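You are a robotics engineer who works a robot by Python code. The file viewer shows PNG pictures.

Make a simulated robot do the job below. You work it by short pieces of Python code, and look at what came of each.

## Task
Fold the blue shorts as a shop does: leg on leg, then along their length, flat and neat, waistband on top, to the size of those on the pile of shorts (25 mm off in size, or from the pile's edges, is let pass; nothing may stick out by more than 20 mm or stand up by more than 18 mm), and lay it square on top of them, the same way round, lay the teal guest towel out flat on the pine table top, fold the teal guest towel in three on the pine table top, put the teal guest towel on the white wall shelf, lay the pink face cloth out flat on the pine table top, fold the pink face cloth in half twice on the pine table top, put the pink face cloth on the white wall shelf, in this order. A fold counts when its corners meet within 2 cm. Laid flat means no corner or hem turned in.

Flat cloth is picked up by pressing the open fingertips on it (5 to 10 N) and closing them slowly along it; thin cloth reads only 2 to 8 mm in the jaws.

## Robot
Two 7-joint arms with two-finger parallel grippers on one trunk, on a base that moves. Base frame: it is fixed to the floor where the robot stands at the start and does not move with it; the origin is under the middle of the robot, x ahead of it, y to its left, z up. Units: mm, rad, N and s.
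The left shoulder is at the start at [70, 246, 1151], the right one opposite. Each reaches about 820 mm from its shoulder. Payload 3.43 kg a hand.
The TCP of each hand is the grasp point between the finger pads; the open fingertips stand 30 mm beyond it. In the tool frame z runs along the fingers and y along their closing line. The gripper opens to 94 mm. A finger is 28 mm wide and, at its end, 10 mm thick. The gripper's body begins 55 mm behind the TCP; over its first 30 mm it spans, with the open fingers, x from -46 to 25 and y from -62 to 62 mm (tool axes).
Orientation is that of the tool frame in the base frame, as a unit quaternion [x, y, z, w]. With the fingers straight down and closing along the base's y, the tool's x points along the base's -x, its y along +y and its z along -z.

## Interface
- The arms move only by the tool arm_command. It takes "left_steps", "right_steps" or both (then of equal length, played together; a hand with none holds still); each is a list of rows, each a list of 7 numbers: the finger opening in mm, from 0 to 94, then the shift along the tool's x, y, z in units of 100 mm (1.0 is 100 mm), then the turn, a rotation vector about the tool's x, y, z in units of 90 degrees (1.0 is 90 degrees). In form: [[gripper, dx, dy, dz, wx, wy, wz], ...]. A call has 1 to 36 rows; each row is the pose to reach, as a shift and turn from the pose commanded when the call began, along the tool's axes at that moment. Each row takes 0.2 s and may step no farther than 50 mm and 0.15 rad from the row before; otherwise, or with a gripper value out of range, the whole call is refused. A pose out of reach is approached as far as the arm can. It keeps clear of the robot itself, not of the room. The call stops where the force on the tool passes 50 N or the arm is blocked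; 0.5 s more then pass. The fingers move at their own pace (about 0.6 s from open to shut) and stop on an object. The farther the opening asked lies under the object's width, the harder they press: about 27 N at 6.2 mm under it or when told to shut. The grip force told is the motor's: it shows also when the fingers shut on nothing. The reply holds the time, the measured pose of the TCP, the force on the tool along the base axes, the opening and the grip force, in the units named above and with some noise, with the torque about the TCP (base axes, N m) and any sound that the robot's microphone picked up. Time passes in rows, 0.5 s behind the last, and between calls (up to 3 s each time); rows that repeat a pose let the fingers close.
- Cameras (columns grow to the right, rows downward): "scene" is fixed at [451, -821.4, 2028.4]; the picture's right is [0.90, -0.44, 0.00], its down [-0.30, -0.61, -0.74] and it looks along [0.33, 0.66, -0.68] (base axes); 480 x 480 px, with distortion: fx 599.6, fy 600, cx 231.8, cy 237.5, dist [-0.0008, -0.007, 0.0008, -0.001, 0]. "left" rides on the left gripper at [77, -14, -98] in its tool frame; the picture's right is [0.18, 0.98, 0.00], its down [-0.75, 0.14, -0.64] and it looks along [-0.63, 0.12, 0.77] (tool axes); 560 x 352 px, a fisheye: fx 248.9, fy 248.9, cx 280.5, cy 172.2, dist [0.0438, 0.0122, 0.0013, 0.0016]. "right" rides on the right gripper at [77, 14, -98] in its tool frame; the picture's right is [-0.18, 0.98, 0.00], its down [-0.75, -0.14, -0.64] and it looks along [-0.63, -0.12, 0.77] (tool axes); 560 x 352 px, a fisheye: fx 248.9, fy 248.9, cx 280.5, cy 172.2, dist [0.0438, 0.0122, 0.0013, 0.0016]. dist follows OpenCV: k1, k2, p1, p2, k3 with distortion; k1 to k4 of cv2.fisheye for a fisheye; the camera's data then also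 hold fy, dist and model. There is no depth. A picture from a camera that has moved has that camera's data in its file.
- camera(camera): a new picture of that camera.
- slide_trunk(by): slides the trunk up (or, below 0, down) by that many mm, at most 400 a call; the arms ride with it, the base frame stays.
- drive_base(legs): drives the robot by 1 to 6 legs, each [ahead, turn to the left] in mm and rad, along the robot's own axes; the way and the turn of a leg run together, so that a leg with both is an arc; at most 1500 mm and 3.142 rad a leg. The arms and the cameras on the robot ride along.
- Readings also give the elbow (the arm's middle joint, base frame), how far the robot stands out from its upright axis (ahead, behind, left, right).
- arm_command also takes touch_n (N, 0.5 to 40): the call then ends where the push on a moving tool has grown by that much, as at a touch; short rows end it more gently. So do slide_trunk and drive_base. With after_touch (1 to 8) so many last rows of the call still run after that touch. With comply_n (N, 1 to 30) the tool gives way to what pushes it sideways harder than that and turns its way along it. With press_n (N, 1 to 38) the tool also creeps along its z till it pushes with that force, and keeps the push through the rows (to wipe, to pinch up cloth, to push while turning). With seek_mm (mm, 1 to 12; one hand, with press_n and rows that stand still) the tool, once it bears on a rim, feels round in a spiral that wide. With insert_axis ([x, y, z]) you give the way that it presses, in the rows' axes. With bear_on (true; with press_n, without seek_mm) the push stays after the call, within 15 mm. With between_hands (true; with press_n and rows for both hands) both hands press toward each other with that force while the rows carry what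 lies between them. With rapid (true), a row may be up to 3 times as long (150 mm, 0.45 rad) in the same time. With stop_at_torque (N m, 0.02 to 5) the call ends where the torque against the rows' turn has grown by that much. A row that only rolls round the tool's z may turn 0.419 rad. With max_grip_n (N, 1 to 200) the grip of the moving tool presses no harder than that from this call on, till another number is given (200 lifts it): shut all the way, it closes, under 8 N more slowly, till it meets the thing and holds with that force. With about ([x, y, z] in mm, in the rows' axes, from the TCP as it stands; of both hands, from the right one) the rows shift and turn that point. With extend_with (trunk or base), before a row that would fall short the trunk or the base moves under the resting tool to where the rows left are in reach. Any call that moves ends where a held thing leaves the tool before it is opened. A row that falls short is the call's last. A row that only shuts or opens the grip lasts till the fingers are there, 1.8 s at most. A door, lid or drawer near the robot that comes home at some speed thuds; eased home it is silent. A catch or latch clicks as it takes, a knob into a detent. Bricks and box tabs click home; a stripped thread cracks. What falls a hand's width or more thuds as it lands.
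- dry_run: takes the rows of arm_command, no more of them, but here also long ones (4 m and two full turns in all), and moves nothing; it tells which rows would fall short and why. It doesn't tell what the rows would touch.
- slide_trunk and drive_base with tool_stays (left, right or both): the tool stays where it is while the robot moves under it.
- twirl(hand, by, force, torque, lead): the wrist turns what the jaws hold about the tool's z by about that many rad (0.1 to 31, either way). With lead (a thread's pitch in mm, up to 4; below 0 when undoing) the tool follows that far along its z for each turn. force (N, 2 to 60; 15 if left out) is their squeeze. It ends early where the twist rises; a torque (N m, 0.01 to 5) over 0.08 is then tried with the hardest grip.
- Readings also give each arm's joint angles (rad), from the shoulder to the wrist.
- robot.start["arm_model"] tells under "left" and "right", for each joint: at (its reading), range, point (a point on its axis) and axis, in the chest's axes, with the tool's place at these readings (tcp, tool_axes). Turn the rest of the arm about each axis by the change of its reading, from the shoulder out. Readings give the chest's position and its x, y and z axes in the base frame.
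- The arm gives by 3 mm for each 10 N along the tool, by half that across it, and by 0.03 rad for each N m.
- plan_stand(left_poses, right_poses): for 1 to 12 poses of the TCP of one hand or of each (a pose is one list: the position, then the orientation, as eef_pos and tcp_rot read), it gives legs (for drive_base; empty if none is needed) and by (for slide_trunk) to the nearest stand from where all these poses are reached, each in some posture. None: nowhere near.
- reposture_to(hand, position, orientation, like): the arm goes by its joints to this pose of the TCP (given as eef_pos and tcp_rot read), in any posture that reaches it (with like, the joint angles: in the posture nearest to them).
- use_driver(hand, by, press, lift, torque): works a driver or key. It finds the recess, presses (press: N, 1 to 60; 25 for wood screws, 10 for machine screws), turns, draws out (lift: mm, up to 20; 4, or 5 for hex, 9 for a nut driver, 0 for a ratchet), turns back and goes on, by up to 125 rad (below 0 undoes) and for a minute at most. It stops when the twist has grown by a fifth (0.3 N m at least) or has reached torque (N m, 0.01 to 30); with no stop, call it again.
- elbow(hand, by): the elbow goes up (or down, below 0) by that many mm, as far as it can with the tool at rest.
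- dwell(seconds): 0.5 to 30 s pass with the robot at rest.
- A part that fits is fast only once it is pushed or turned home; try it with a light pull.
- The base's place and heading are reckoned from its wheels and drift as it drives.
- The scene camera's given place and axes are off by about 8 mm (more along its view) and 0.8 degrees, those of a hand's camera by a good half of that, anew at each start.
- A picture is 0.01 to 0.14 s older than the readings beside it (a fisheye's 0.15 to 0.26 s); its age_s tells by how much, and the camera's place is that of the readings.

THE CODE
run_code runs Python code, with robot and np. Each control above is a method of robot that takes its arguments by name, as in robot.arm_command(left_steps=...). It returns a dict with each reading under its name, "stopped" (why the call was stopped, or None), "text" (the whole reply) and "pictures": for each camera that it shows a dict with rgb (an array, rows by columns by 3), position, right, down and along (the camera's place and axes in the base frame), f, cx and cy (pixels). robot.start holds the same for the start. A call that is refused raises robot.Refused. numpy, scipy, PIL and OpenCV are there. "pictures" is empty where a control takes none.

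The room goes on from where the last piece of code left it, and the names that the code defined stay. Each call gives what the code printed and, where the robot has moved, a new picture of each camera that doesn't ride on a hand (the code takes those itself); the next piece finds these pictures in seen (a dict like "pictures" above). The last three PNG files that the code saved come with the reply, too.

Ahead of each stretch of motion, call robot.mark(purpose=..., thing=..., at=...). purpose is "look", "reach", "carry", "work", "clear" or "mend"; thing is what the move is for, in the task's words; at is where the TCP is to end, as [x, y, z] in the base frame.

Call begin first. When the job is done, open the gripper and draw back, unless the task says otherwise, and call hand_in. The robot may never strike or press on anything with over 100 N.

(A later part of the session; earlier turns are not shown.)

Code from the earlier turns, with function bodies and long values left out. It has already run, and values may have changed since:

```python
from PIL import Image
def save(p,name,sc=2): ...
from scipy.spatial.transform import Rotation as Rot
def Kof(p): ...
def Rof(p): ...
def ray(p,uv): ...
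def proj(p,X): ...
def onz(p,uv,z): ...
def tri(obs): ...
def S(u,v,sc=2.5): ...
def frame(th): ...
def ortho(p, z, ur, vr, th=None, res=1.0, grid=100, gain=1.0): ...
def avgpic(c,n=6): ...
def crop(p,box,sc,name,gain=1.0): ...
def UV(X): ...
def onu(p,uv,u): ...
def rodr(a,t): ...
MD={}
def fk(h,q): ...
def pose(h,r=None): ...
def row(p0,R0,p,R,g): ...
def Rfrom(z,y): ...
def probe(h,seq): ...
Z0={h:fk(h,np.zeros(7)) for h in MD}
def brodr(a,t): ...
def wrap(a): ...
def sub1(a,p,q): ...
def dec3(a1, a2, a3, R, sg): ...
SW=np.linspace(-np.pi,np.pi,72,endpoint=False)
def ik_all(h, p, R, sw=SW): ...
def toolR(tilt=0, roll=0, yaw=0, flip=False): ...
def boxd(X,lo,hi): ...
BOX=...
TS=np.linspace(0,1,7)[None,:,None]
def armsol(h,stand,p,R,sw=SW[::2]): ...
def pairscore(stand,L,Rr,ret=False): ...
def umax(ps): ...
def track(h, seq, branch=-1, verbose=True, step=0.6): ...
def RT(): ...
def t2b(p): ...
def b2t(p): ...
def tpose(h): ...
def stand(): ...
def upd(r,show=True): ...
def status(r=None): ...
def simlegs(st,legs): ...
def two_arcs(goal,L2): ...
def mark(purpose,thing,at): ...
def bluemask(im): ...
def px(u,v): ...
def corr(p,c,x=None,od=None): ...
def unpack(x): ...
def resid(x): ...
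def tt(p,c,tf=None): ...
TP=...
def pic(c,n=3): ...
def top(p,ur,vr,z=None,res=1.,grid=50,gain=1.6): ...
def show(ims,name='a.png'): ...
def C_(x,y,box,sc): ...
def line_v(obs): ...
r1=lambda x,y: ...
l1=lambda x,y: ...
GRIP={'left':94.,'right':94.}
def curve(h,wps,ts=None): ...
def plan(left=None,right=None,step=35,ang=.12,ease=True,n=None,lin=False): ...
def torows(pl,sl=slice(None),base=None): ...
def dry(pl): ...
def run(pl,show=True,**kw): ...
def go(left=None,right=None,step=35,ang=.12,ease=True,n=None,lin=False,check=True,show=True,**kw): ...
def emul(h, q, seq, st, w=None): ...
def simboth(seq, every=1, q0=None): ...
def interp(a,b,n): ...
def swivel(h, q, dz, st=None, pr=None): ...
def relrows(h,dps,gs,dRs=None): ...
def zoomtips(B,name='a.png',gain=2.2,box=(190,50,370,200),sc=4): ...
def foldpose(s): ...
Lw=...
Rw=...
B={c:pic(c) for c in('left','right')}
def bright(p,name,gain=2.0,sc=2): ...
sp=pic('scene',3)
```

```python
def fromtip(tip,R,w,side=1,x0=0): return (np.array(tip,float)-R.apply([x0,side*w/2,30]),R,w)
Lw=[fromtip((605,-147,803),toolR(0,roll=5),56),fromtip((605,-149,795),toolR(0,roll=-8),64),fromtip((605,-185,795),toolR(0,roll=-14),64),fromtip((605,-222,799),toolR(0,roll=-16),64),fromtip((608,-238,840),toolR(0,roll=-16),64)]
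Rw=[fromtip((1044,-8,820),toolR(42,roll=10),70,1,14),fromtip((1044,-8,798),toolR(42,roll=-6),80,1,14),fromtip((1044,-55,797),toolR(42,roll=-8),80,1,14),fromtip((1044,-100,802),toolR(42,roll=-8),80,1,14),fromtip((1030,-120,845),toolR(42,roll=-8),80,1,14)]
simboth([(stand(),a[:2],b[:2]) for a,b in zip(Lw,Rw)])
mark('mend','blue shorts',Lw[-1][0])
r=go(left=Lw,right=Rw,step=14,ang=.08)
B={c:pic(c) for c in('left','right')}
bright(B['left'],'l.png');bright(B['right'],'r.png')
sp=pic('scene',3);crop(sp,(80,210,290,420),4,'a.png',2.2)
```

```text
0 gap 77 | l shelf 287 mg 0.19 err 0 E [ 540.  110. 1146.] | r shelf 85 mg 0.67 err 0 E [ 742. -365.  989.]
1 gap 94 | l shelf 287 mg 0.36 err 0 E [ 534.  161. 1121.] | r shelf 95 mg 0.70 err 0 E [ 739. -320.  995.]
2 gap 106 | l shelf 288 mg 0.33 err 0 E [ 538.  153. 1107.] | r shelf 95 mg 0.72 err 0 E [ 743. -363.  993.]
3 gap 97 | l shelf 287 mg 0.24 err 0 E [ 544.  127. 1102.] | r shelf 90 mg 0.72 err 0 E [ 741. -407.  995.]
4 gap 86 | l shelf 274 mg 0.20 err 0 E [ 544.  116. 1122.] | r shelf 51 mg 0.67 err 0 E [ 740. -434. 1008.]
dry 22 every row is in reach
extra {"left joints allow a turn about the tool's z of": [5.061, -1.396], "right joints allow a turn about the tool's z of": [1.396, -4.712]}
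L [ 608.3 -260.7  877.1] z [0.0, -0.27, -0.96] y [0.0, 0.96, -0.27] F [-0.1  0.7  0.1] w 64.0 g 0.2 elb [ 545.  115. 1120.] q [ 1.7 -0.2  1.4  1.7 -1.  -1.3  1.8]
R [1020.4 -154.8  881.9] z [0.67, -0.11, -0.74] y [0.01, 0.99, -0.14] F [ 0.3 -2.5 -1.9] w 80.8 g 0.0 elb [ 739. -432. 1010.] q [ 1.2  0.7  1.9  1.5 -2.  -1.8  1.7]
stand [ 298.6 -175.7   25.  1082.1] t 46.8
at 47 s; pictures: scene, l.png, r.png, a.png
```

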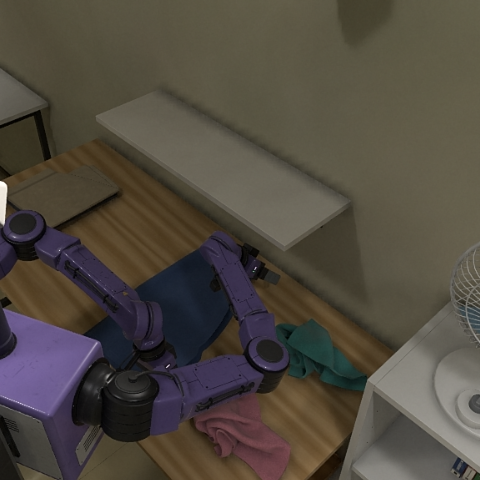

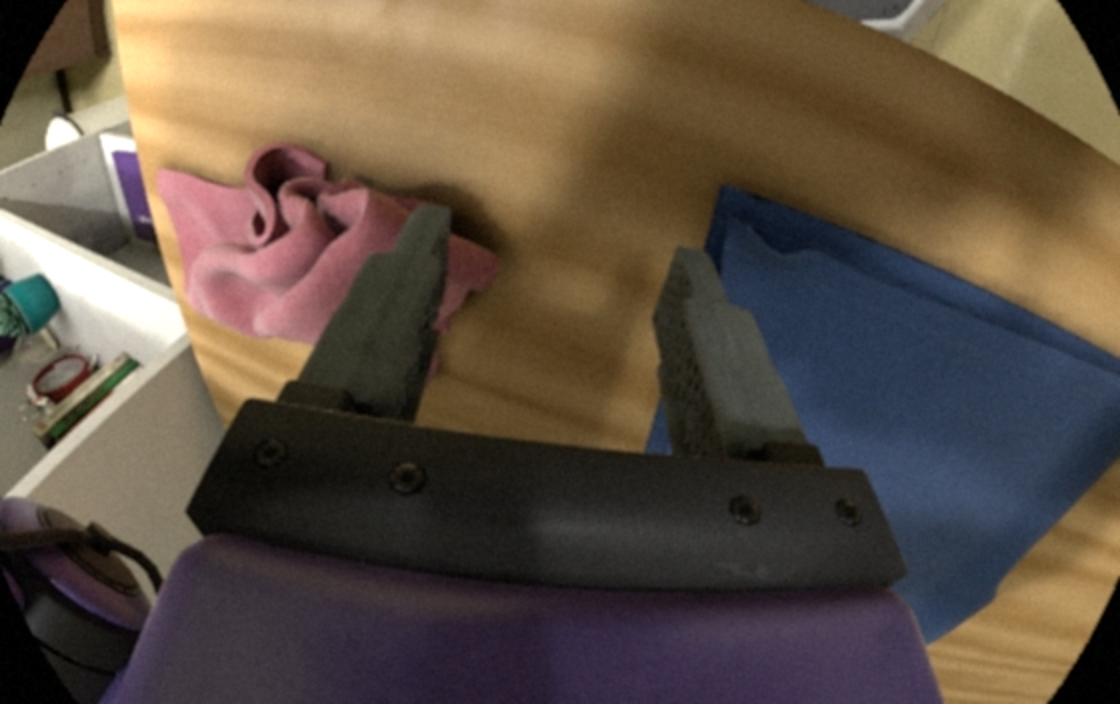

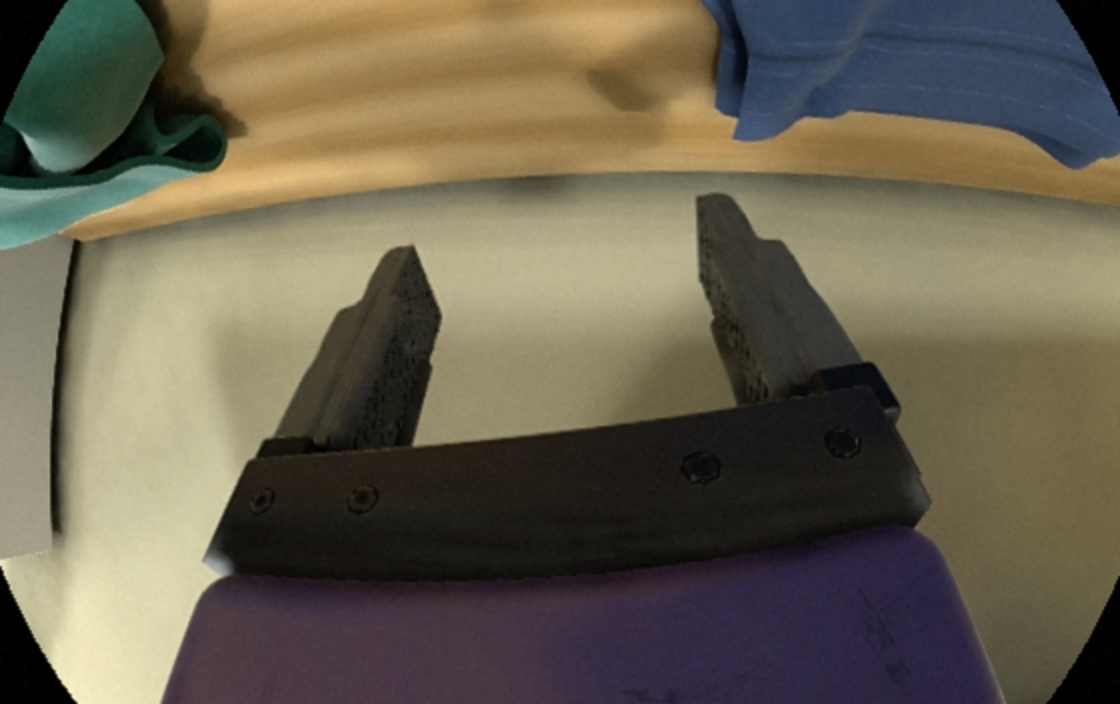

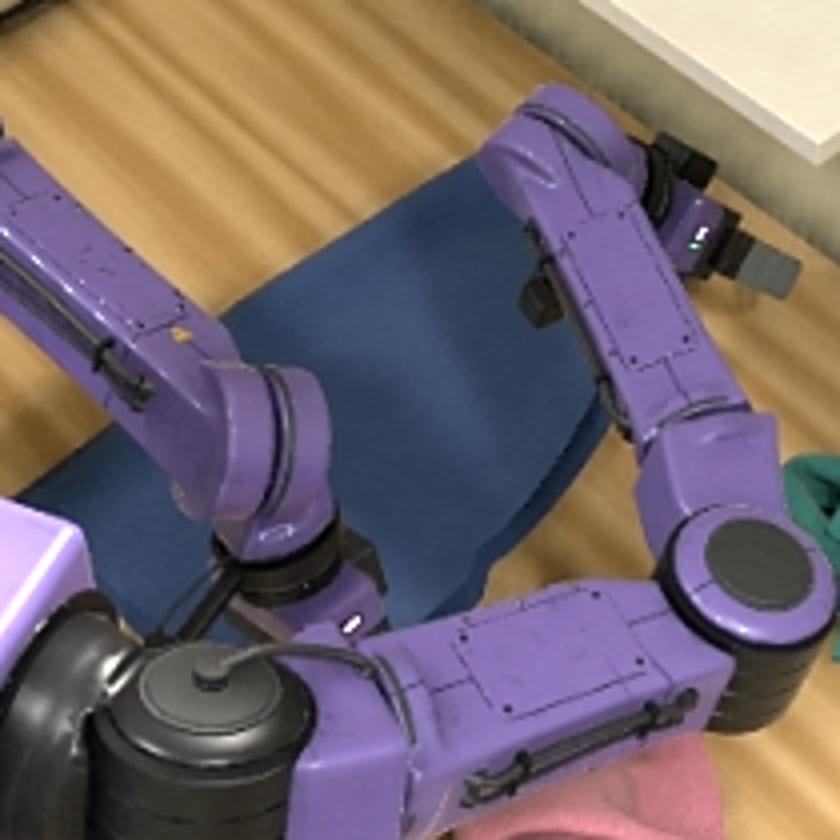

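```python
ims=[top(TP[k],(680,1060),(420,800),z=800,res=.8,gain=1.9) for k in('S','L0','L1')]
ims2=[top(TP[k],(680,1060),(420,800),z=800,res=.8,gain=1.9) for k in('R0','R1')]+[top(sp,(680,1060),(420,800),z=800,res=.8,gain=1.9)]
Image.fromarray(np.vstack([np.hstack(ims),np.hstack(ims2)])).save('a.png')
```

```text
at 47 s; pictures: a.png
```

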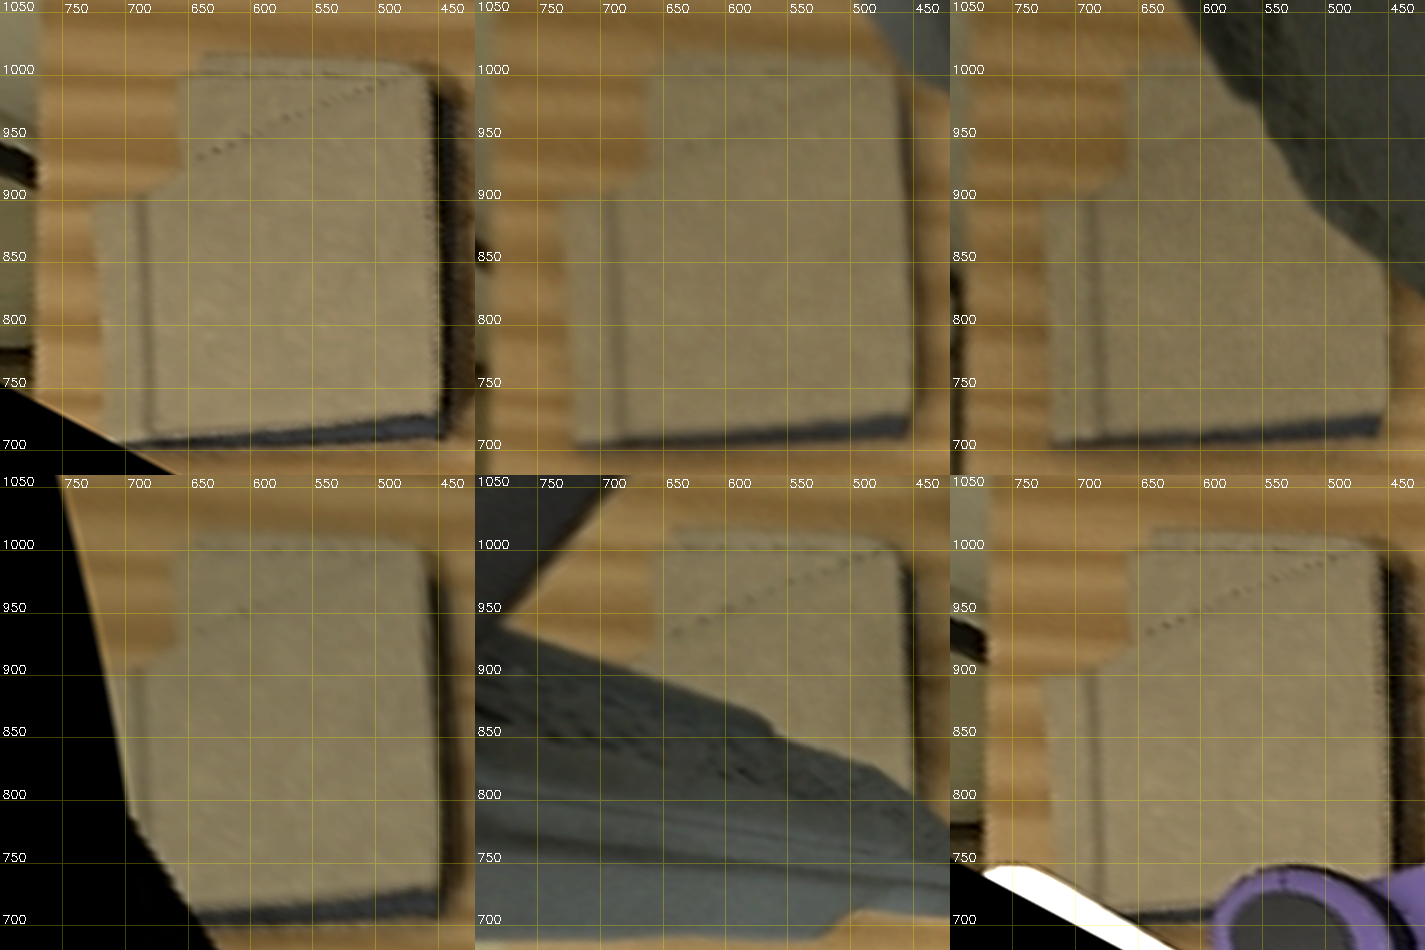

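```python
RLp=toolR(20,yaw=-90);RRp=toolR(20,yaw=-90,flip=True)
def seqof(pl,st): return [(st,(pl['left'][0][i],pl['left'][1][i]),(pl['right'][0][i],pl['right'][1][i])) for i in range(len(pl['left'][0]))]
Lw=[((660,-90,930),toolR(5,yaw=-35),64),((785,60,930),RLp,64)]
Rw=[((900,-165,900),toolR(22,yaw=35,roll=-10),70),((789,-150,930),RRp,64)]
pl=plan(Lw,Rw);dry(pl);st=stand()
seq=seqof(pl,st)
seq+=[(st,((789,47,z),RLp),((789,-155,z),RRp)) for z in (870,820,900,1000,1100)]
q1=simboth(seq,3);print(q1)
```

```text
dry 19 every row is in reach
0 gap 90 | l shelf 273 mg 0.22 err 0 E [ 543.  119. 1121.] | r shelf 50 mg 0.68 err 0 E [ 740. -436. 1010.]
3 gap 117 | l shelf 252 mg 0.41 err 0 E [ 527.  173. 1136.] | r shelf 53 mg 0.65 err 0 E [ 731. -471. 1017.]
6 gap 103 | l shelf 232 mg 0.59 err 0 E [ 505.  219. 1141.] | r shelf 62 mg 0.59 err 0 E [ 722. -496. 1028.]
9 gap 104 | l shelf 203 mg 0.67 err 0 E [ 481.  262. 1107.] | r shelf 68 mg 0.57 err 0 E [ 728. -487. 1038.]
12 gap 105 | l shelf 166 mg 0.80 err 0 E [ 466.  281. 1077.] | r shelf 78 mg 0.56 err 0 E [ 739. -466. 1053.]
15 gap 105 | l shelf 119 mg 0.77 err 0 E [ 471.  273. 1058.] | r shelf 86 mg 0.35 err 0 E [ 749. -437. 1075.]
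18 gap 101 | l shelf 93 mg 0.73 err 0 E [ 483.  260. 1053.] | r shelf 89 mg 0.26 err 0 E [ 753. -418. 1090.]
21 gap 93 | l shelf 93 mg 0.71 err 0 E [ 486.  251. 1037.] | r shelf 94 mg 0.28 err 0 E [ 751. -423. 1064.]
23 gap 93 | l shelf 92 mg 0.61 err 0 E [ 499.  224. 1152.] | r shelf 92 mg 0.07 err 0 E [ 717. -413. 1222.]
{'left': array([ 1.8,  0.2,  1.9,  1.1, -0.4, -2.2, -0.2]), 'right': array([ 2.2,  0.6,  1.4,  1.6,  0.1, -2.8,  1.1])}
at 47 s; pictures: scene
```

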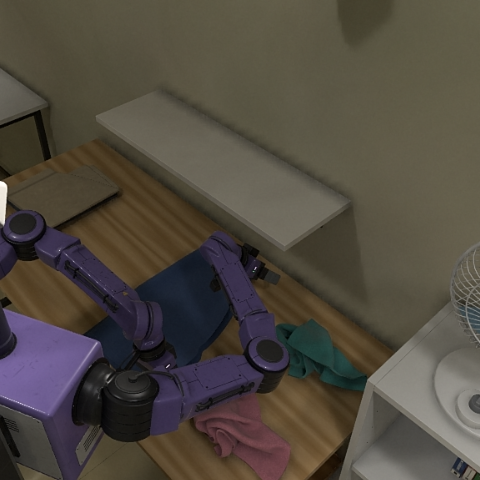

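```python
def rob2t(st,p,R): 
    Rz=Rot.from_euler('z',st[2],degrees=True);return Rz.apply(p)+np.array([st[0],st[1],0]),Rz*R
def t2rob(st,p,R):
    Rz=Rot.from_euler('z',st[2],degrees=True);return Rz.inv().apply(np.array(p)-np.array([st[0],st[1],0])),Rz.inv()*R
def laypose(hh,roll,ul=762,ur=964,v0=483):
    out=[]
    for u,fl in((ul,False),(ur,True)):
        R=toolR(20,roll=roll,flip=fl);out.append((np.array([u,v0+hh,806+hh])-R.apply([0,0,30]),R))
    return out
for S3 in [(340,230,55,1080),(350,200,60,1080),(330,180,60,1080)]:
    print(S3)
    a=[rob2t(S3,*t2rob(st,p,R)) for p,R in(((789,47,1100),RLp),((789,-155,1100),RRp))];print(a[0][0],a[1][0])
    b=laypose(265,45)
    seq=[(S3,x,y) for x,y in zip(interp(a[0],b[0],6),interp(a[1],b[1],6))]+[(S3,*laypose(hh,45+10*(1-hh/265))) for hh in (220,180,140,100,60,30,5)]
    simboth(seq,2,q1)
```

```text
(340, 230, 55, 1080)
[ 653.3  668.1 1100. ] [ 754.3  493.2 1100. ]
0 gap 83 | l shelf 348 mg 0.63 err 0 E [ 309.  679. 1151.] | r shelf 57 mg -0.02 err 0 E [ 832.  253. 1184.]
2 gap 73 | l shelf 328 mg 0.62 err 0 E [ 310.  676. 1158.] | r shelf 63 mg -0.43 err 0 E [ 823.  308. 1067.]
4 gap 81 | l shelf 300 mg 0.52 err 0 E [ 334.  657. 1171.] | r shelf 92 mg -1.27 err 0 E [ 763.  361. 1006.]
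6 gap 80 | l shelf 234 mg 0.40 err 0 E [ 362.  637. 1166.] | r shelf 66 mg -1.60 err 0 E [752. 340. 946.]
8 gap 74 | l shelf 200 mg 0.26 err 0 E [ 393.  614. 1145.] | r shelf 31 mg -1.65 err 0 E [726. 270. 860.]
10 gap 53 | l shelf 221 mg 0.03 err 0 E [ 434.  564. 1110.] | r shelf 82 mg -1.82 err 0 E [668. 203. 808.]
12 gap 28 | l shelf 254 mg -0.17 err 0 E [ 456.  515. 1075.] | r shelf 141 mg -1.96 err 0 E [623. 165. 793.]
(350, 200, 60, 1080)
[ 623.9  663.7 1100. ] [ 739.8  498.3 1100. ]
0 gap 85 | l shelf 362 mg 0.60 err 0 E [ 286.  642. 1150.] | r shelf 51 mg -0.02 err 0 E [ 840.  261. 1185.]
2 gap 77 | l shelf 336 mg 0.56 err 0 E [ 297.  635. 1156.] | r shelf 56 mg -0.42 err 0 E [ 832.  310. 1069.]
4 gap 84 | l shelf 303 mg 0.43 err 0 E [ 329.  613. 1165.] | r shelf 87 mg -1.27 err 0 E [ 774.  357. 1006.]
6 gap 82 | l shelf 234 mg 0.33 err 0 E [ 354.  597. 1158.] | r shelf 62 mg -1.59 err 0 E [766. 333. 945.]
8 gap 78 | l shelf 200 mg 0.23 err 0 E [ 377.  581. 1138.] | r shelf 31 mg -1.66 err 0 E [742. 260. 858.]
10 gap 60 | l shelf 221 mg 0.02 err 0 E [ 415.  541. 1104.] | r shelf 82 mg -1.84 err 0 E [683. 188. 806.]
12 gap 37 | l shelf 254 mg -0.15 err 0 E [ 439.  497. 1071.] | r shelf 141 mg -2.00 err 0 E [636. 146. 792.]
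(330, 180, 60, 1080)
[ 603.9  643.7 1100. ] [ 719.8  478.3 1100. ]
0 gap 85 | l shelf 364 mg 0.59 err 0 E [ 270.  620. 1151.] | r shelf 68 mg -0.03 err 0 E [ 819.  244. 1183.]
2 gap 77 | l shelf 336 mg 0.52 err 0 E [ 288.  609. 1156.] | r shelf 80 mg -0.49 err 0 E [ 805.  299. 1066.]
4 gap 83 | l shelf 302 mg 0.35 err 0 E [ 328.  580. 1162.] | r shelf 95 mg -1.38 err 0 E [ 750.  345. 1022.]
6 gap 80 | l shelf 234 mg 0.25 err 0 E [ 352.  563. 1151.] | r shelf 63 mg -1.70 err 0 E [748. 324. 966.]
8 gap 77 | l shelf 200 mg 0.18 err 0 E [ 367.  553. 1130.] | r shelf 31 mg -1.73 err 0 E [731. 253. 873.]
10 gap 60 | l shelf 221 mg 0.00 err 0 E [ 399.  516. 1096.] | r shelf 82 mg -1.89 err 0 E [681. 181. 816.]
12 gap 39 | l shelf 254 mg -0.16 err 0 E [ 420.  474. 1063.] | r shelf 141 mg -2.03 err 0 E [639. 139. 796.]
at 47 s; pictures: none, as the robot has not moved
```

```python
def armsol(h,stand,p,R,sw=SW[::2]):
    u0,v0,ps,zc=stand;Rz=Rot.from_euler('z',ps,degrees=True).as_matrix();o=np.array([u0,v0,zc]);Rm=R.as_matrix();p=np.array(p,float)
    s=ik_all(h,Rz.T@(p-o),Rz.T@Rm,sw)
    if s is None: return None
    Q,E,W,mg=s;Sh=Z0[h][2][1];pc=Rz.T@(p-o);Rc=Rz.T@Rm;zc_=Rc[:,2]
    up=Sh+(E[:,None]-Sh)*TS;fo=E[:,None]+(W-E[:,None])*TS;ha=np.broadcast_to(W+(zc_*120)*TS[:,::2],(len(E),4,3))
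    X=np.concatenate([up,fo,ha],1);lo,hi=np.array([-250,-175,-240]),np.array([135,175,70])
    body=np.minimum(boxd(X[:,5:],lo,hi).min(1)-50,boxd(pc+Rc@np.array([77,0,-98]),lo,hi)-35)
    Xw=X@Rz.T+o
    env=np.min([boxd(Xw[:,:(-2 if i==2 else None)],*b).min(1) for i,b in enumerate(BOX)],0)-48
    return dict(Q=Q,X=Xw,env=env,body=body,mg=mg,reach=625-np.linalg.norm(W-Sh),E=Xw[:,6])
def emul(h,q,seq,st,w=None):
    u0,v0,ps,zc=st;Rz=Rot.from_euler('z',ps,degrees=True).as_matrix();o=np.array([u0,v0,zc]);q=np.array(q,float);out=[];rg=MD[h]['rg']
    for p,R in seq:
        pc=Rz.T@(np.array(p)-o);Rc=Rz.T@R.as_matrix()
        for it in range(40):
            t,Rm,pts,ax=fk(h,q);e=np.r_[(pc-t)/300,Rot.from_matrix(Rc@Rm.T).as_rotvec()]
            if np.abs(e).max()<1e-3: break
            J=np.r_[np.cross(ax,t-pts).T/300,ax.T];fr=np.ones(7)
            for k in range(3):
                Jf=J*fr;dq=Jf.T@np.linalg.solve(Jf@Jf.T+1e-4*np.eye(6),e)
                bad=((q<=rg[:,0]+.011)&(dq<0))|((q>=rg[:,1]-.011)&(dq>0))
                if not bad.any(): break
                fr[bad]=0
            q=np.clip(q+dq*min(1,.08/(np.abs(dq).max()+1e-9)),rg[:,0]+.01,rg[:,1]-.01)
        t,Rm,pts,ax=fk(h,q);E=Rz@pts[3]+o;W=Rz@pts[5]+o;Sh=Rz@pts[1]+o
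        X=np.r_[Sh+(E-Sh)*TS[0],E+(W-E)*TS[0],W+(Rz@Rm[:,2]*120)*TS[0]]
        out.append(dict(q=q.copy(),E=E,W=W,X=X,shelf=boxd(X,*BOX[0]).min()-48,mg=np.minimum(q-rg[:,0],rg[:,1]-q).min(),err=np.linalg.norm(pc-t)+300*Rot.from_matrix(Rc@Rm.T).magnitude()))
    return out
res=[]
for ps in (20,30,40,50):
  for u0 in (280,320,360,400):
    if u0>umax(ps): continue
    for v0 in (240,280,320,360,400):
        sc=[int(pairscore((u0,v0,ps,1080),*laypose(hh,45+10*(1-hh/265)))) for hh in (265,5)]
        res.append((min(sc),u0,v0,ps,sc))
for r_ in sorted(res,reverse=True)[:8]: print(r_)
b_=sorted(res,reverse=True)[0];S3=(b_[1],b_[2],b_[3],1080)
a=[rob2t(S3,*t2rob(st,p,R)) for p,R in(((789,47,1100),RLp),((789,-155,1100),RRp))];b=laypose(265,45)
seq=[(S3,x,y) for x,y in zip(interp(a[0],b[0],6),interp(a[1],b[1],6))]+[(S3,*laypose(hh,45+10*(1-hh/265))) for hh in (220,180,140,100,60,30,5)]
q1=simboth(seqof(pl,st)+[(st,((789,47,z),RLp),((789,-155,z),RRp)) for z in (870,820,900,1000,1100)],100);print(q1)
print(simboth(seq,1,q1))
track('right',[(s,*y) for s,x,y in seq],-1)
```

```text
(64, 400, 240, 40, [64, 67])
(46, 400, 280, 30, [46, 61])
(40, 360, 360, 20, [42, 40])
(38, 360, 280, 40, [89, 38])
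(37, 400, 280, 40, [93, 37])
(36, 400, 360, 20, [83, 36])
(35, 360, 320, 30, [67, 35])
(34, 360, 240, 50, [91, 34])
0 gap 90 | l shelf 273 mg 0.22 err 0 E [ 543.  119. 1121.] | r shelf 50 mg 0.68 err 0 E [ 740. -436. 1010.]
23 gap 94 | l shelf 92 mg 0.61 err 0 E [ 499.  224. 1152.] | r shelf 92 mg 0.08 err 0 E [ 717. -413. 1223.]
{'left': array([ 1.8,  0.2,  1.9,  1.1, -0.4, -2.2, -0.2]), 'right': array([ 2.2,  0.6,  1.4,  1.6,  0.1, -2.8,  1.1])}
0 gap 77 | l shelf 208 mg 0.72 err 0 E [ 459.  704. 1150.] | r shelf 22 mg 0.02 err 0 E [ 875.  160. 1185.]
1 gap 65 | l shelf 228 mg 0.75 err 0 E [ 432.  720. 1152.] | r shelf 2 mg 0.01 err 0 E [ 876.  202. 1140.]
2 gap 60 | l shelf 246 mg 0.80 err 0 E [ 409.  730. 1156.] | r shelf 24 mg 0.01 err 0 E [ 857.  253. 1078.]
3 gap 63 | l shelf 262 mg 0.81 err 1 E [ 393.  735. 1162.] | r shelf 48 mg 0.02 err 0 E [ 818.  297. 1036.]
4 gap 75 | l shelf 274 mg 0.74 err 0 E [ 384.  736. 1168.] | r shelf 44 mg 0.10 err 0 E [ 817.  300. 1050.]
5 gap 93 | l shelf 272 mg 0.71 err 0 E [ 381.  735. 1175.] | r shelf 44 mg 0.13 err 0 E [ 806.  312. 1068.]
6 gap 94 | l shelf 235 mg 0.60 err 0 E [ 401.  729. 1172.] | r shelf 24 mg 0.13 err 0 E [ 834.  266. 1001.]
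7 gap 94 | l shelf 212 mg 0.54 err 0 E [ 427.  717. 1170.] | r shelf 23 mg 0.12 err 0 E [844. 221. 957.]
8 gap 93 | l shelf 200 mg 0.52 err 0 E [ 460.  698. 1166.] | r shelf 29 mg 0.10 err 0 E [844. 172. 923.]
9 gap 93 | l shelf 204 mg 0.55 err 0 E [ 496.  670. 1158.] | r shelf 42 mg 0.06 err 0 E [838. 119. 899.]
10 gap 93 | l shelf 221 mg 0.40 err 0 E [ 530.  634. 1143.] | r shelf 82 mg 0.02 err 0 E [826.  66. 886.]
11 gap 93 | l shelf 238 mg 0.26 err 0 E [ 552.  603. 1127.] | r shelf 114 mg 0.01 err 0 E [819.  25. 889.]
12 gap 94 | l shelf 254 mg 0.15 err 0 E [ 566.  575. 1111.] | r shelf 141 mg 0.01 err 0 E [814.  -7. 898.]
{'left': array([ 1.7, -0.2,  1.1,  1.8, -1.3, -2.2,  2. ]), 'right': array([ 0.3,  0.9,  2.6,  2. , -2.3, -0.9, -1.2])}
   [ 2.5  0.4  0.9  1.5 -0.3 -2.   0.2] 36 [ 801.3  147.  1295. ] 135
   [ 2.4  0.3  1.   1.5 -0.5 -1.9 -0. ] 66 [ 810.5  171.1 1279. ] 119
   [ 2.3  0.3  1.1  1.4 -0.8 -1.7 -0.2] 102 [ 823.6  193.7 1254.2] 102
   [ 2.1  0.3  1.3  1.3 -1.1 -1.6 -0.5] 73 [ 836.9  217.3 1219.1] 84
   [ 1.9  0.2  1.5  1.1 -1.3 -1.4 -0.7] 43 [ 843.1  245.5 1174.3] 62
   [ 1.6  0.   2.   0.9 -1.8 -1.4 -1.1] 31 [ 825.8  291.9 1104.2] 32
   [ 1.2  0.1  2.4  1.3 -2.1 -1.6 -1.1] 22 [ 836.5  264.4 1003.4] 84
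   [ 1.1  0.3  2.4  1.5 -2.1 -1.5 -1.1] 21 [847.2 218.4 960.4] 126
   [ 0.9  0.4  2.5  1.7 -2.1 -1.5 -1.1] 29 [846.6 170.2 925. ] 163
   [ 0.8  0.6  2.4  1.8 -2.1 -1.3 -1. ] 42 [856.8 106.8 923.5] 195
   [ 0.7  0.8  2.3  1.9 -2.2 -1.1 -1. ] 71 [854.8  50.6 926.8] 219
   [ 0.6  0.9  2.3  2.  -2.3 -0.9 -1. ] 75 [848.1  13.7 931.8] 232
   [ 0.5  1.   2.3  2.  -2.4 -0.8 -1. ] 67 [838.4 -13.  934. ] 239
  cost 48.3
at 47 s; pictures: none, as the robot has not moved
```

```python
def laypose(hh,roll,ul=760,ur=945,v0=483,pit=20):
    out=[]
    for u,fl in((ul,False),(ur,True)):
        R=toolR(pit,roll=roll,flip=fl);out.append((np.array([u,v0+hh,806+hh])-R.apply([0,0,30]),R))
    return out
q1=simboth(seqof(pl,st)+[(st,((789,55,z),RLp),((789,-130,z),RRp)) for z in (870,820,900,1000,1100)],100)
for S3 in [(390,240,40,1080),(370,260,40,1080)]:
  for up in (80,):
    q2=dict(q1);q2['right']=swivel('right',q1['right'],up);print(S3,q2)
    a=[rob2t(S3,*t2rob(st,p,R)) for p,R in(((789,55,1100),RLp),((789,-130,1100),RRp))];b=laypose(265,40)
    seq=[(S3,x,y) for x,y in zip(interp(a[0],b[0],6),interp(a[1],b[1],6))]+[(S3,*laypose(hh,40+15*(1-hh/265))) for hh in (220,180,140,100,60,30,5)]
    print(simboth(seq,1,q2))
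```

```text
0 gap 90 | l shelf 273 mg 0.22 err 0 E [ 543.  119. 1121.] | r shelf 50 mg 0.68 err 0 E [ 740. -436. 1010.]
23 gap 77 | l shelf 92 mg 0.62 err 0 E [ 497.  227. 1152.] | r shelf 92 mg 0.09 err 0 E [ 719. -389. 1224.]
(390, 240, 40, 1080) {'left': array([ 1.8,  0.2,  1.9,  1.1, -0.4, -2.2, -0.2]), 'right': array([ 2.6,  0.4,  0.8,  1.6, -0. , -2.2,  0.4])}
0 gap 62 | l shelf 219 mg 0.72 err 0 E [ 449.  704. 1150.] | r shelf 61 mg 0.53 err 0 E [ 796.  168. 1284.]
1 gap 51 | l shelf 239 mg 0.75 err 0 E [ 423.  720. 1152.] | r shelf 89 mg 0.65 err 0 E [ 805.  192. 1264.]
2 gap 46 | l shelf 256 mg 0.80 err 0 E [ 402.  729. 1156.] | r shelf 108 mg 0.65 err 0 E [ 812.  215. 1243.]
3 gap 50 | l shelf 271 mg 0.86 err 0 E [ 387.  734. 1162.] | r shelf 92 mg 0.60 err 0 E [ 814.  236. 1221.]
4 gap 60 | l shelf 283 mg 0.81 err 0 E [ 378.  735. 1168.] | r shelf 80 mg 0.53 err 1 E [ 812.  260. 1197.]
5 gap 77 | l shelf 284 mg 0.78 err 0 E [ 375.  733. 1176.] | r shelf 69 mg 0.42 err 0 E [ 797.  293. 1169.]
6 gap 77 | l shelf 243 mg 0.65 err 0 E [ 392.  728. 1172.] | r shelf 29 mg 0.69 err 0 E [ 846.  228. 1168.]
7 gap 77 | l shelf 217 mg 0.58 err 0 E [ 417.  717. 1170.] | r shelf 9 mg 0.87 err 0 E [ 868.  182. 1159.]
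8 gap 77 | l shelf 203 mg 0.56 err 0 E [ 450.  698. 1166.] | r shelf -3 mg 0.83 err 0 E [ 882.  141. 1143.]
9 gap 77 | l shelf 204 mg 0.57 err 0 E [ 486.  670. 1158.] | r shelf -11 mg 0.67 err 0 E [ 890.  100. 1120.]
10 gap 77 | l shelf 221 mg 0.39 err 0 E [ 520.  633. 1143.] | r shelf -5 mg 0.54 err 0 E [ 890.   60. 1092.]
11 gap 77 | l shelf 239 mg 0.26 err 0 E [ 543.  601. 1128.] | r shelf 11 mg 0.34 err 0 E [ 885.   31. 1072.]
12 gap 77 | l shelf 256 mg 0.14 err 0 E [ 557.  572. 1111.] | r shelf 28 mg 0.16 err 0 E [ 878.    8. 1057.]
{'left': array([ 1.7, -0.3,  1. ,  1.7, -1.3, -2.2,  2. ]), 'right': array([ 1.5,  1.1,  1.2,  2. , -2.7, -0.6, -0.4])}
(370, 260, 40, 1080) {'left': array([ 1.8,  0.2,  1.9,  1.1, -0.4, -2.2, -0.2]), 'right': array([ 2.6,  0.4,  0.8,  1.6, -0. , -2.2,  0.4])}
0 gap 62 | l shelf 242 mg 0.72 err 0 E [ 432.  722. 1150.] | r shelf 84 mg 0.53 err 0 E [ 778.  185. 1284.]
1 gap 51 | l shelf 257 mg 0.76 err 0 E [ 410.  735. 1153.] | r shelf 107 mg 0.65 err 0 E [ 789.  206. 1264.]
2 gap 46 | l shelf 270 mg 0.81 err 0 E [ 392.  743. 1159.] | r shelf 118 mg 0.69 err 0 E [ 798.  225. 1242.]
3 gap 50 | l shelf 280 mg 0.88 err 1 E [ 381.  747. 1166.] | r shelf 100 mg 0.65 err 0 E [ 803.  243. 1220.]
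4 gap 60 | l shelf 288 mg 0.85 err 0 E [ 376.  746. 1175.] | r shelf 85 mg 0.60 err 1 E [ 804.  264. 1196.]
5 gap 77 | l shelf 284 mg 0.83 err 0 E [ 377.  741. 1184.] | r shelf 70 mg 0.51 err 1 E [ 795.  293. 1169.]
6 gap 77 | l shelf 243 mg 0.72 err 0 E [ 395.  733. 1181.] | r shelf 32 mg 0.77 err 0 E [ 837.  229. 1164.]
7 gap 77 | l shelf 217 mg 0.66 err 0 E [ 420.  719. 1178.] | r shelf 12 mg 0.95 err 0 E [ 856.  182. 1152.]
8 gap 77 | l shelf 203 mg 0.62 err 0 E [ 451.  697. 1173.] | r shelf 10 mg 0.81 err 0 E [ 867.  139. 1134.]
9 gap 77 | l shelf 204 mg 0.47 err 0 E [ 484.  666. 1163.] | r shelf 7 mg 0.67 err 0 E [ 870.   98. 1111.]
10 gap 77 | l shelf 221 mg 0.29 err 0 E [ 515.  628. 1146.] | r shelf 18 mg 0.56 err 0 E [ 867.   58. 1086.]
11 gap 77 | l shelf 239 mg 0.16 err 0 E [ 534.  595. 1129.] | r shelf 34 mg 0.39 err 0 E [ 859.   30. 1068.]
12 gap 77 | l shelf 256 mg 0.05 err 0 E [ 545.  566. 1111.] | r shelf 49 mg 0.20 err 0 E [ 851.    8. 1055.]
{'left': array([ 1.7, -0.4,  1. ,  1.6, -1.3, -2.2,  1.9]), 'right': array([ 1.5,  1.2,  1.3,  2. , -2.7, -0.5, -0.5])}
at 47 s; pictures: none, as the robot has not moved
```

```python
for S3 in [(315,230,40,1080),(330,190,45,1080)]:
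  for up in (0,80):
    q2=dict(q1);q2['right']=swivel('right',q1['right'],up);print(S3,up)
    a=[rob2t(S3,*t2rob(st,p,R)) for p,R in(((789,55,1100),RLp),((789,-130,1100),RRp))];b=laypose(262,52)
    seq=[(S3,x,y) for x,y in zip(interp(a[0],b[0],6),interp(a[1],b[1],6))]+[(S3,*laypose(hh,52+3*(1-hh/265))) for hh in (220,180,140,100,60,30,5)]
    print(simboth(seq,2,q2))
```

```text
(315, 230, 40, 1080) 0
0 gap 63 | l shelf 250 mg 0.71 err 0 E [ 382.  688. 1150.] | r shelf 96 mg 0.01 err 0 E [ 788.  169. 1179.]
2 gap 47 | l shelf 269 mg 0.82 err 0 E [ 355.  704. 1155.] | r shelf 115 mg 0.04 err 0 E [ 750.  269. 1044.]
4 gap 61 | l shelf 274 mg 0.81 err 0 E [ 356.  700. 1165.] | r shelf 92 mg 0.11 err 0 E [ 743.  280. 1056.]
6 gap 74 | l shelf 228 mg 0.70 err 0 E [ 382.  684. 1160.] | r shelf 54 mg 0.11 err 0 E [ 756.  254. 1016.]
8 gap 77 | l shelf 202 mg 0.53 err 0 E [ 422.  654. 1138.] | r shelf 41 mg 0.08 err 0 E [768. 165. 938.]
10 gap 75 | l shelf 225 mg 0.29 err 0 E [ 466.  601. 1103.] | r shelf 93 mg 0.01 err 0 E [755.  72. 900.]
12 gap 74 | l shelf 256 mg 0.11 err 0 E [ 487.  552. 1068.] | r shelf 146 mg 0.01 err 0 E [743.   9. 902.]
{'left': array([ 1.6, -0.3,  1.1,  1.4, -1.5, -2.2,  1.7]), 'right': array([ 0.5,  0.8,  2.6,  1.8, -2.1, -0.8, -1.4])}
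(315, 230, 40, 1080) 80
0 gap 63 | l shelf 250 mg 0.71 err 0 E [ 382.  688. 1150.] | r shelf 107 mg 0.54 err 0 E [ 727.  154. 1281.]
2 gap 47 | l shelf 269 mg 0.82 err 0 E [ 355.  704. 1155.] | r shelf 126 mg 0.72 err 0 E [ 751.  190. 1234.]
4 gap 61 | l shelf 274 mg 0.81 err 0 E [ 356.  700. 1165.] | r shelf 98 mg 0.62 err 0 E [ 758.  234. 1178.]
6 gap 77 | l shelf 228 mg 0.70 err 0 E [ 382.  684. 1160.] | r shelf 42 mg 0.73 err 0 E [ 781.  215. 1139.]
8 gap 77 | l shelf 202 mg 0.53 err 0 E [ 422.  654. 1138.] | r shelf 28 mg 1.04 err 0 E [ 812.  130. 1120.]
10 gap 77 | l shelf 225 mg 0.29 err 0 E [ 466.  601. 1103.] | r shelf 64 mg 0.66 err 0 E [ 816.   57. 1081.]
12 gap 77 | l shelf 256 mg 0.11 err 0 E [ 487.  552. 1068.] | r shelf 87 mg 0.39 err 0 E [ 807.   12. 1052.]
{'left': array([ 1.6, -0.3,  1.1,  1.4, -1.5, -2.2,  1.7]), 'right': array([ 1.5,  1. ,  1.3,  1.8, -2.5, -0.4, -0.7])}
(330, 190, 45, 1080) 0
0 gap 65 | l shelf 258 mg 0.69 err 0 E [ 362.  649. 1149.] | r shelf 79 mg 0.01 err 0 E [ 807.  168. 1180.]
2 gap 52 | l shelf 272 mg 0.78 err 0 E [ 340.  662. 1151.] | r shelf 108 mg 0.06 err 0 E [ 764.  263. 1046.]
4 gap 63 | l shelf 275 mg 0.76 err 0 E [ 344.  658. 1157.] | r shelf 84 mg 0.13 err 0 E [ 758.  271. 1062.]
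6 gap 77 | l shelf 228 mg 0.68 err 0 E [ 367.  646. 1148.] | r shelf 47 mg 0.14 err 0 E [ 774.  245. 1021.]
8 gap 77 | l shelf 202 mg 0.54 err 0 E [ 400.  626. 1124.] | r shelf 41 mg 0.11 err 0 E [795. 154. 945.]
10 gap 77 | l shelf 225 mg 0.33 err 0 E [ 442.  583. 1089.] | r shelf 93 mg 0.06 err 0 E [789.  59. 909.]
12 gap 77 | l shelf 256 mg 0.16 err 0 E [ 466.  540. 1056.] | r shelf 146 mg 0.01 err 0 E [776.  -3. 905.]
{'left': array([ 1.5, -0.2,  1.2,  1.4, -1.7, -2.1,  1.6]), 'right': array([ 0.4,  0.8,  2.6,  1.8, -2.2, -0.8, -1.3])}
(330, 190, 45, 1080) 80
0 gap 65 | l shelf 258 mg 0.69 err 0 E [ 362.  649. 1149.] | r shelf 108 mg 0.54 err 0 E [ 747.  149. 1280.]
2 gap 51 | l shelf 272 mg 0.78 err 0 E [ 340.  662. 1151.] | r shelf 126 mg 0.73 err 0 E [ 769.  187. 1234.]
4 gap 63 | l shelf 275 mg 0.76 err 0 E [ 344.  658. 1157.] | r shelf 92 mg 0.63 err 0 E [ 772.  230. 1179.]
6 gap 77 | l shelf 228 mg 0.68 err 0 E [ 367.  646. 1148.] | r shelf 37 mg 0.74 err 0 E [ 797.  211. 1144.]
8 gap 77 | l shelf 202 mg 0.54 err 0 E [ 400.  626. 1124.] | r shelf 24 mg 0.99 err 0 E [ 833.  128. 1128.]
10 gap 77 | l shelf 225 mg 0.33 err 0 E [ 442.  583. 1089.] | r shelf 38 mg 0.57 err 0 E [ 844.   55. 1087.]
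12 gap 77 | l shelf 256 mg 0.16 err 0 E [ 466.  540. 1056.] | r shelf 57 mg 0.27 err 0 E [ 838.    9. 1057.]
{'left': array([ 1.5, -0.2,  1.2,  1.4, -1.7, -2.1,  1.6]), 'right': array([ 1.5,  1.1,  1.2,  1.8, -2.6, -0.5, -0.5])}
at 47 s; pictures: none, as the robot has not moved
```

```python
Lw=[((660,-90,935),toolR(5,yaw=-35),64),((789,85,935),RLp,64)]
Rw=[((900,-160,900),toolR(22,yaw=35,roll=-10),70),((789,-110,935),RRp,64)]
mark('reach','blue shorts',(789,55,822))
r=go(Lw,Rw)
B={c:pic(c) for c in('left','right')};sp=pic('scene')
show([top(B['left'],(550,1100),(-270,140),z=786,res=.8,gain=2),top(B['right'],(550,1100),(-270,140),z=786,res=.8,gain=2),top(sp,(550,1100),(-270,140),z=786,res=.8,gain=2)])
bright(B['left'],'l.png');bright(B['right'],'r.png')
```

```text
dry 19 every row is in reach
extra {"left joints allow a turn about the tool's z of": [2.967, -4.538], "right joints allow a turn about the tool's z of": [3.316, -4.189]}
L [788.6  84.9 935.2] z [-0.0, -0.34, -0.94] y [1.0, 0.0, -0.0] F [-0.3  0.8  0.1] w 64.0 g 0.1 elb [ 480.  269. 1057.] q [ 1.5  0.4  1.8  1.3 -0.8 -2.  -0.4]
R [ 788.7 -111.2  935.5] z [0.0, -0.34, -0.94] y [-1.0, -0.0, 0.0] F [ 0.9 -0.6 -0.1] w 64.8 g 0.0 elb [ 754. -380. 1115.] q [ 1.7  0.6  1.5  1.7 -0.5 -2.5  0.9]
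stand [ 298.6 -175.7   25.  1080.5] t 51.1
at 51 s; pictures: scene, a.png, l.png, r.png
```

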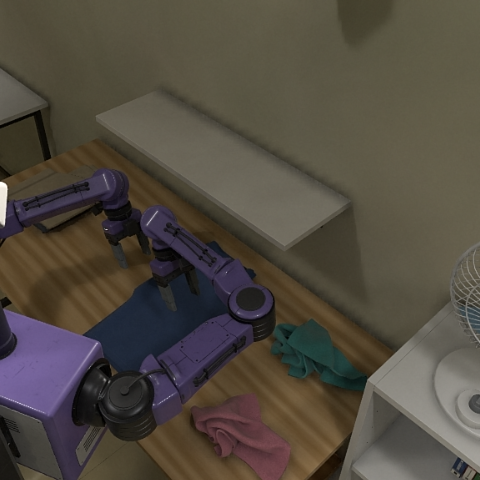

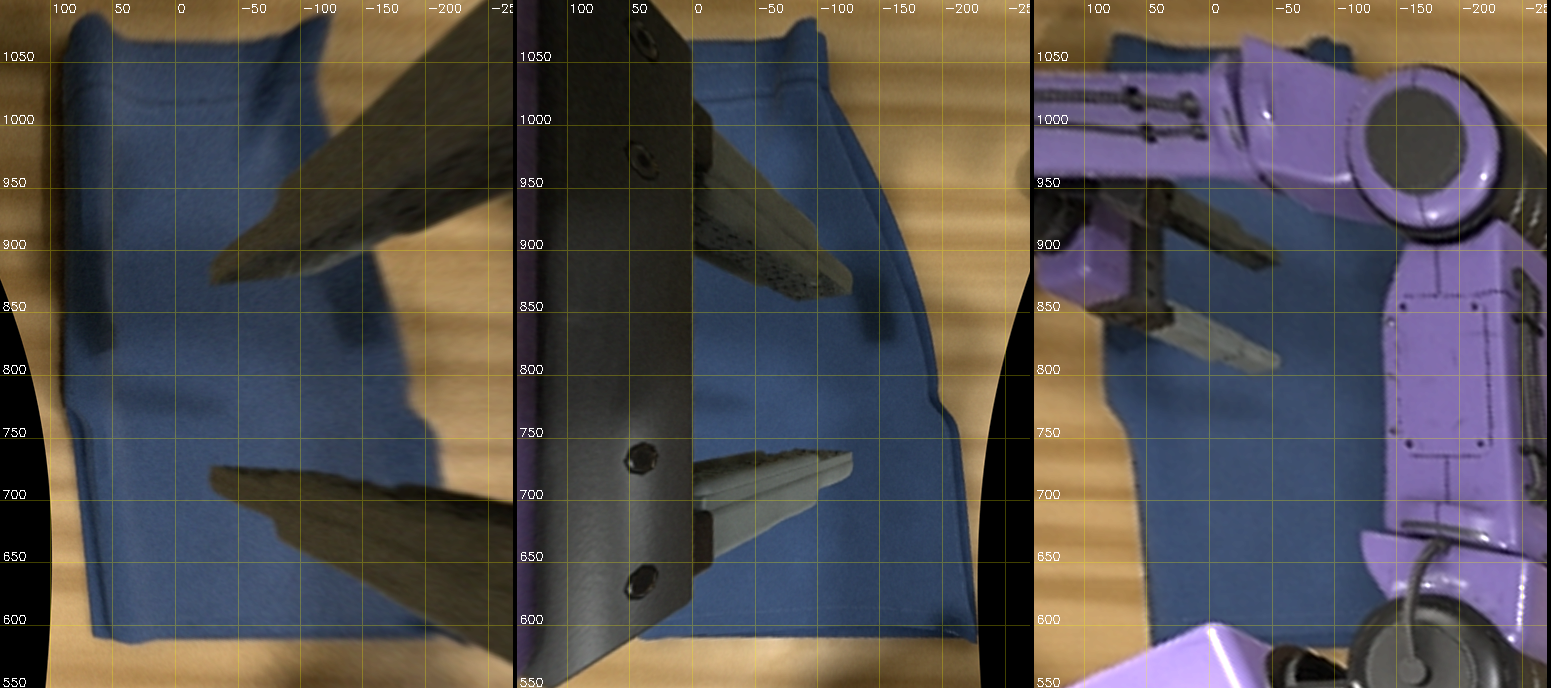

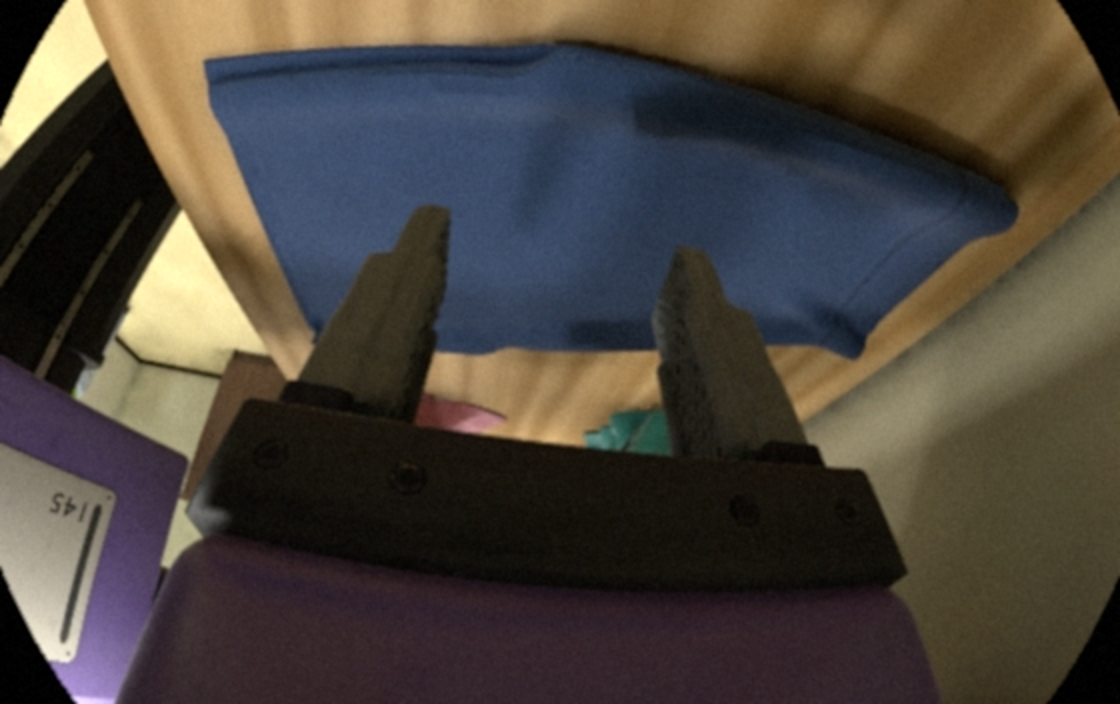

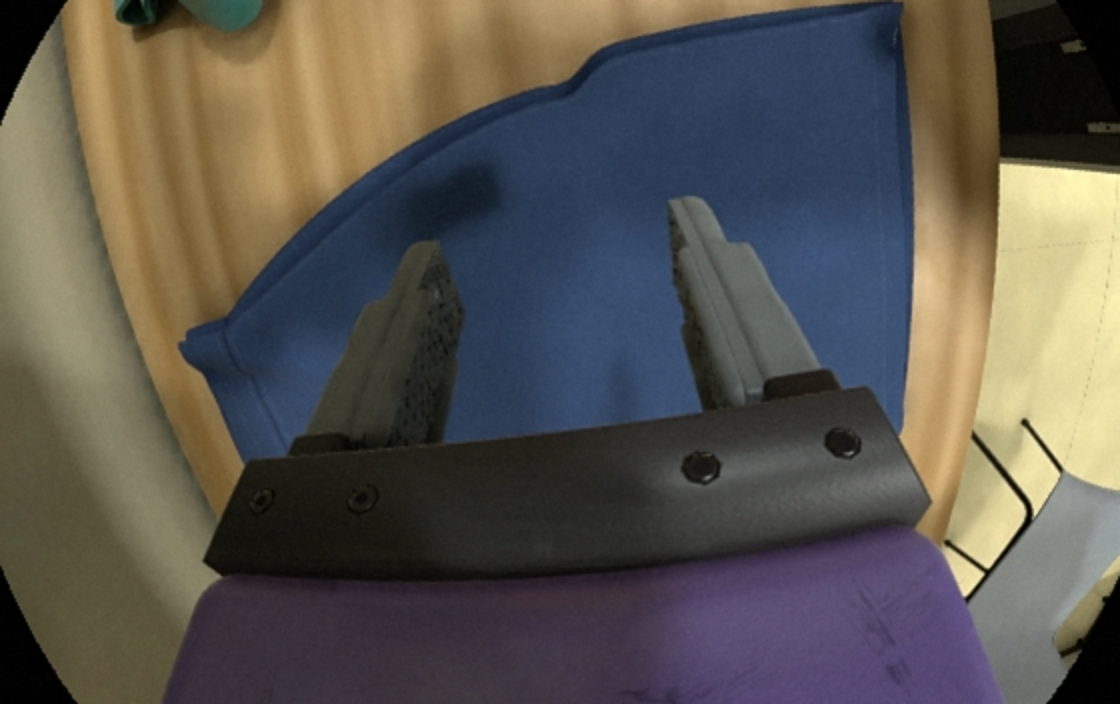

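```python
r=go([((791,57,831),RLp,64)],[((791,-130,831),RRp,64)],step=25,show=False)
def press(hands,w,N=8,n=7,dz=3):
    f=np.minimum(1,np.arange(1,n+1)/2)
    kw={h+'_steps':relrows(h,[(0,0,-dz*x) for x in f],[w]*n) for h in hands}
    return upd(robot.arm_command(press_n=N,**kw))
def pinch(hands,w,N=8,shift=None,dg=4):
    gs=list(np.arange(w-dg,1,-dg))+[0,0,0];kw={}
    for h in hands:
        s=np.zeros(3) if not shift or h not in shift else np.array(shift[h],float)
        kw[h+'_steps']=relrows(h,[s*min(1,(w-g)/(w-6)) for g in gs],gs);GRIP[h]=0
    return upd(robot.arm_command(press_n=N,**kw))
press(['left','right'],64,8)
mark('work','blue shorts',(791,55,820))
pinch(['left','right'],64,8,dg=5)
B={c:pic(c) for c in('left','right')};bright(B['left'],'l.png');bright(B['right'],'r.png')
```

```text
dry 6 every row is in reach
extra {'left_mean force': [-0.41, 1.77, 4.09], 'right_mean force': [1.4, 0.68, 5.39], "left joints allow a turn about the tool's z of": [2.443, -4.538], "right joints allow a turn about the tool's z of": [3.316, -4.014]}
L [790.6  52.2 816.1] z [0.0, -0.34, -0.94] y [1.0, -0.0, 0.0] F [0.  2.7 7.1] w 64.0 g 0.0 elb [481. 248. 997.] q [ 1.2  0.3  1.8  1.3 -1.1 -1.7 -0.6]
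R [ 790.7 -134.2  816.9] z [0.0, -0.34, -0.94] y [-1.0, -0.0, -0.0] F [0.3 0.  8. ] w 64.5 g 0.1 elb [ 750. -401. 1035.] q [ 1.4  0.7  1.6  1.7 -0.9 -2.3  0.8]
stand [ 298.6 -175.7   25.  1082.1] t 55.0
extra {'left_mean force': [-0.14, 1.1, 7.75], 'right_mean force': [0.84, -0.07, 8.56], "left joints allow a turn about the tool's z of": [2.443, -4.538], "right joints allow a turn about the tool's z of": [3.316, -4.014]}
L [791.1  50.2 815.9] z [0.01, -0.34, -0.94] y [1.0, 0.0, 0.01] F [1.8 0.4 7.2] w 12.0 g 27.3 elb [482. 248. 999.] q [ 1.3  0.3  1.8  1.3 -1.1 -1.7 -0.6]
R [ 791.1 -135.3  817.1] z [0.0, -0.34, -0.94] y [-1.0, 0.0, -0.0] F [1.8 0.2 9.5] w 8.0 g 19.7 elb [ 750. -402. 1037.] q [ 1.4  0.7  1.5  1.7 -0.9 -2.3  0.8]
stand [ 298.6 -175.7   25.  1082.1] t 60.3
at 60 s; pictures: scene, l.png, r.png
```

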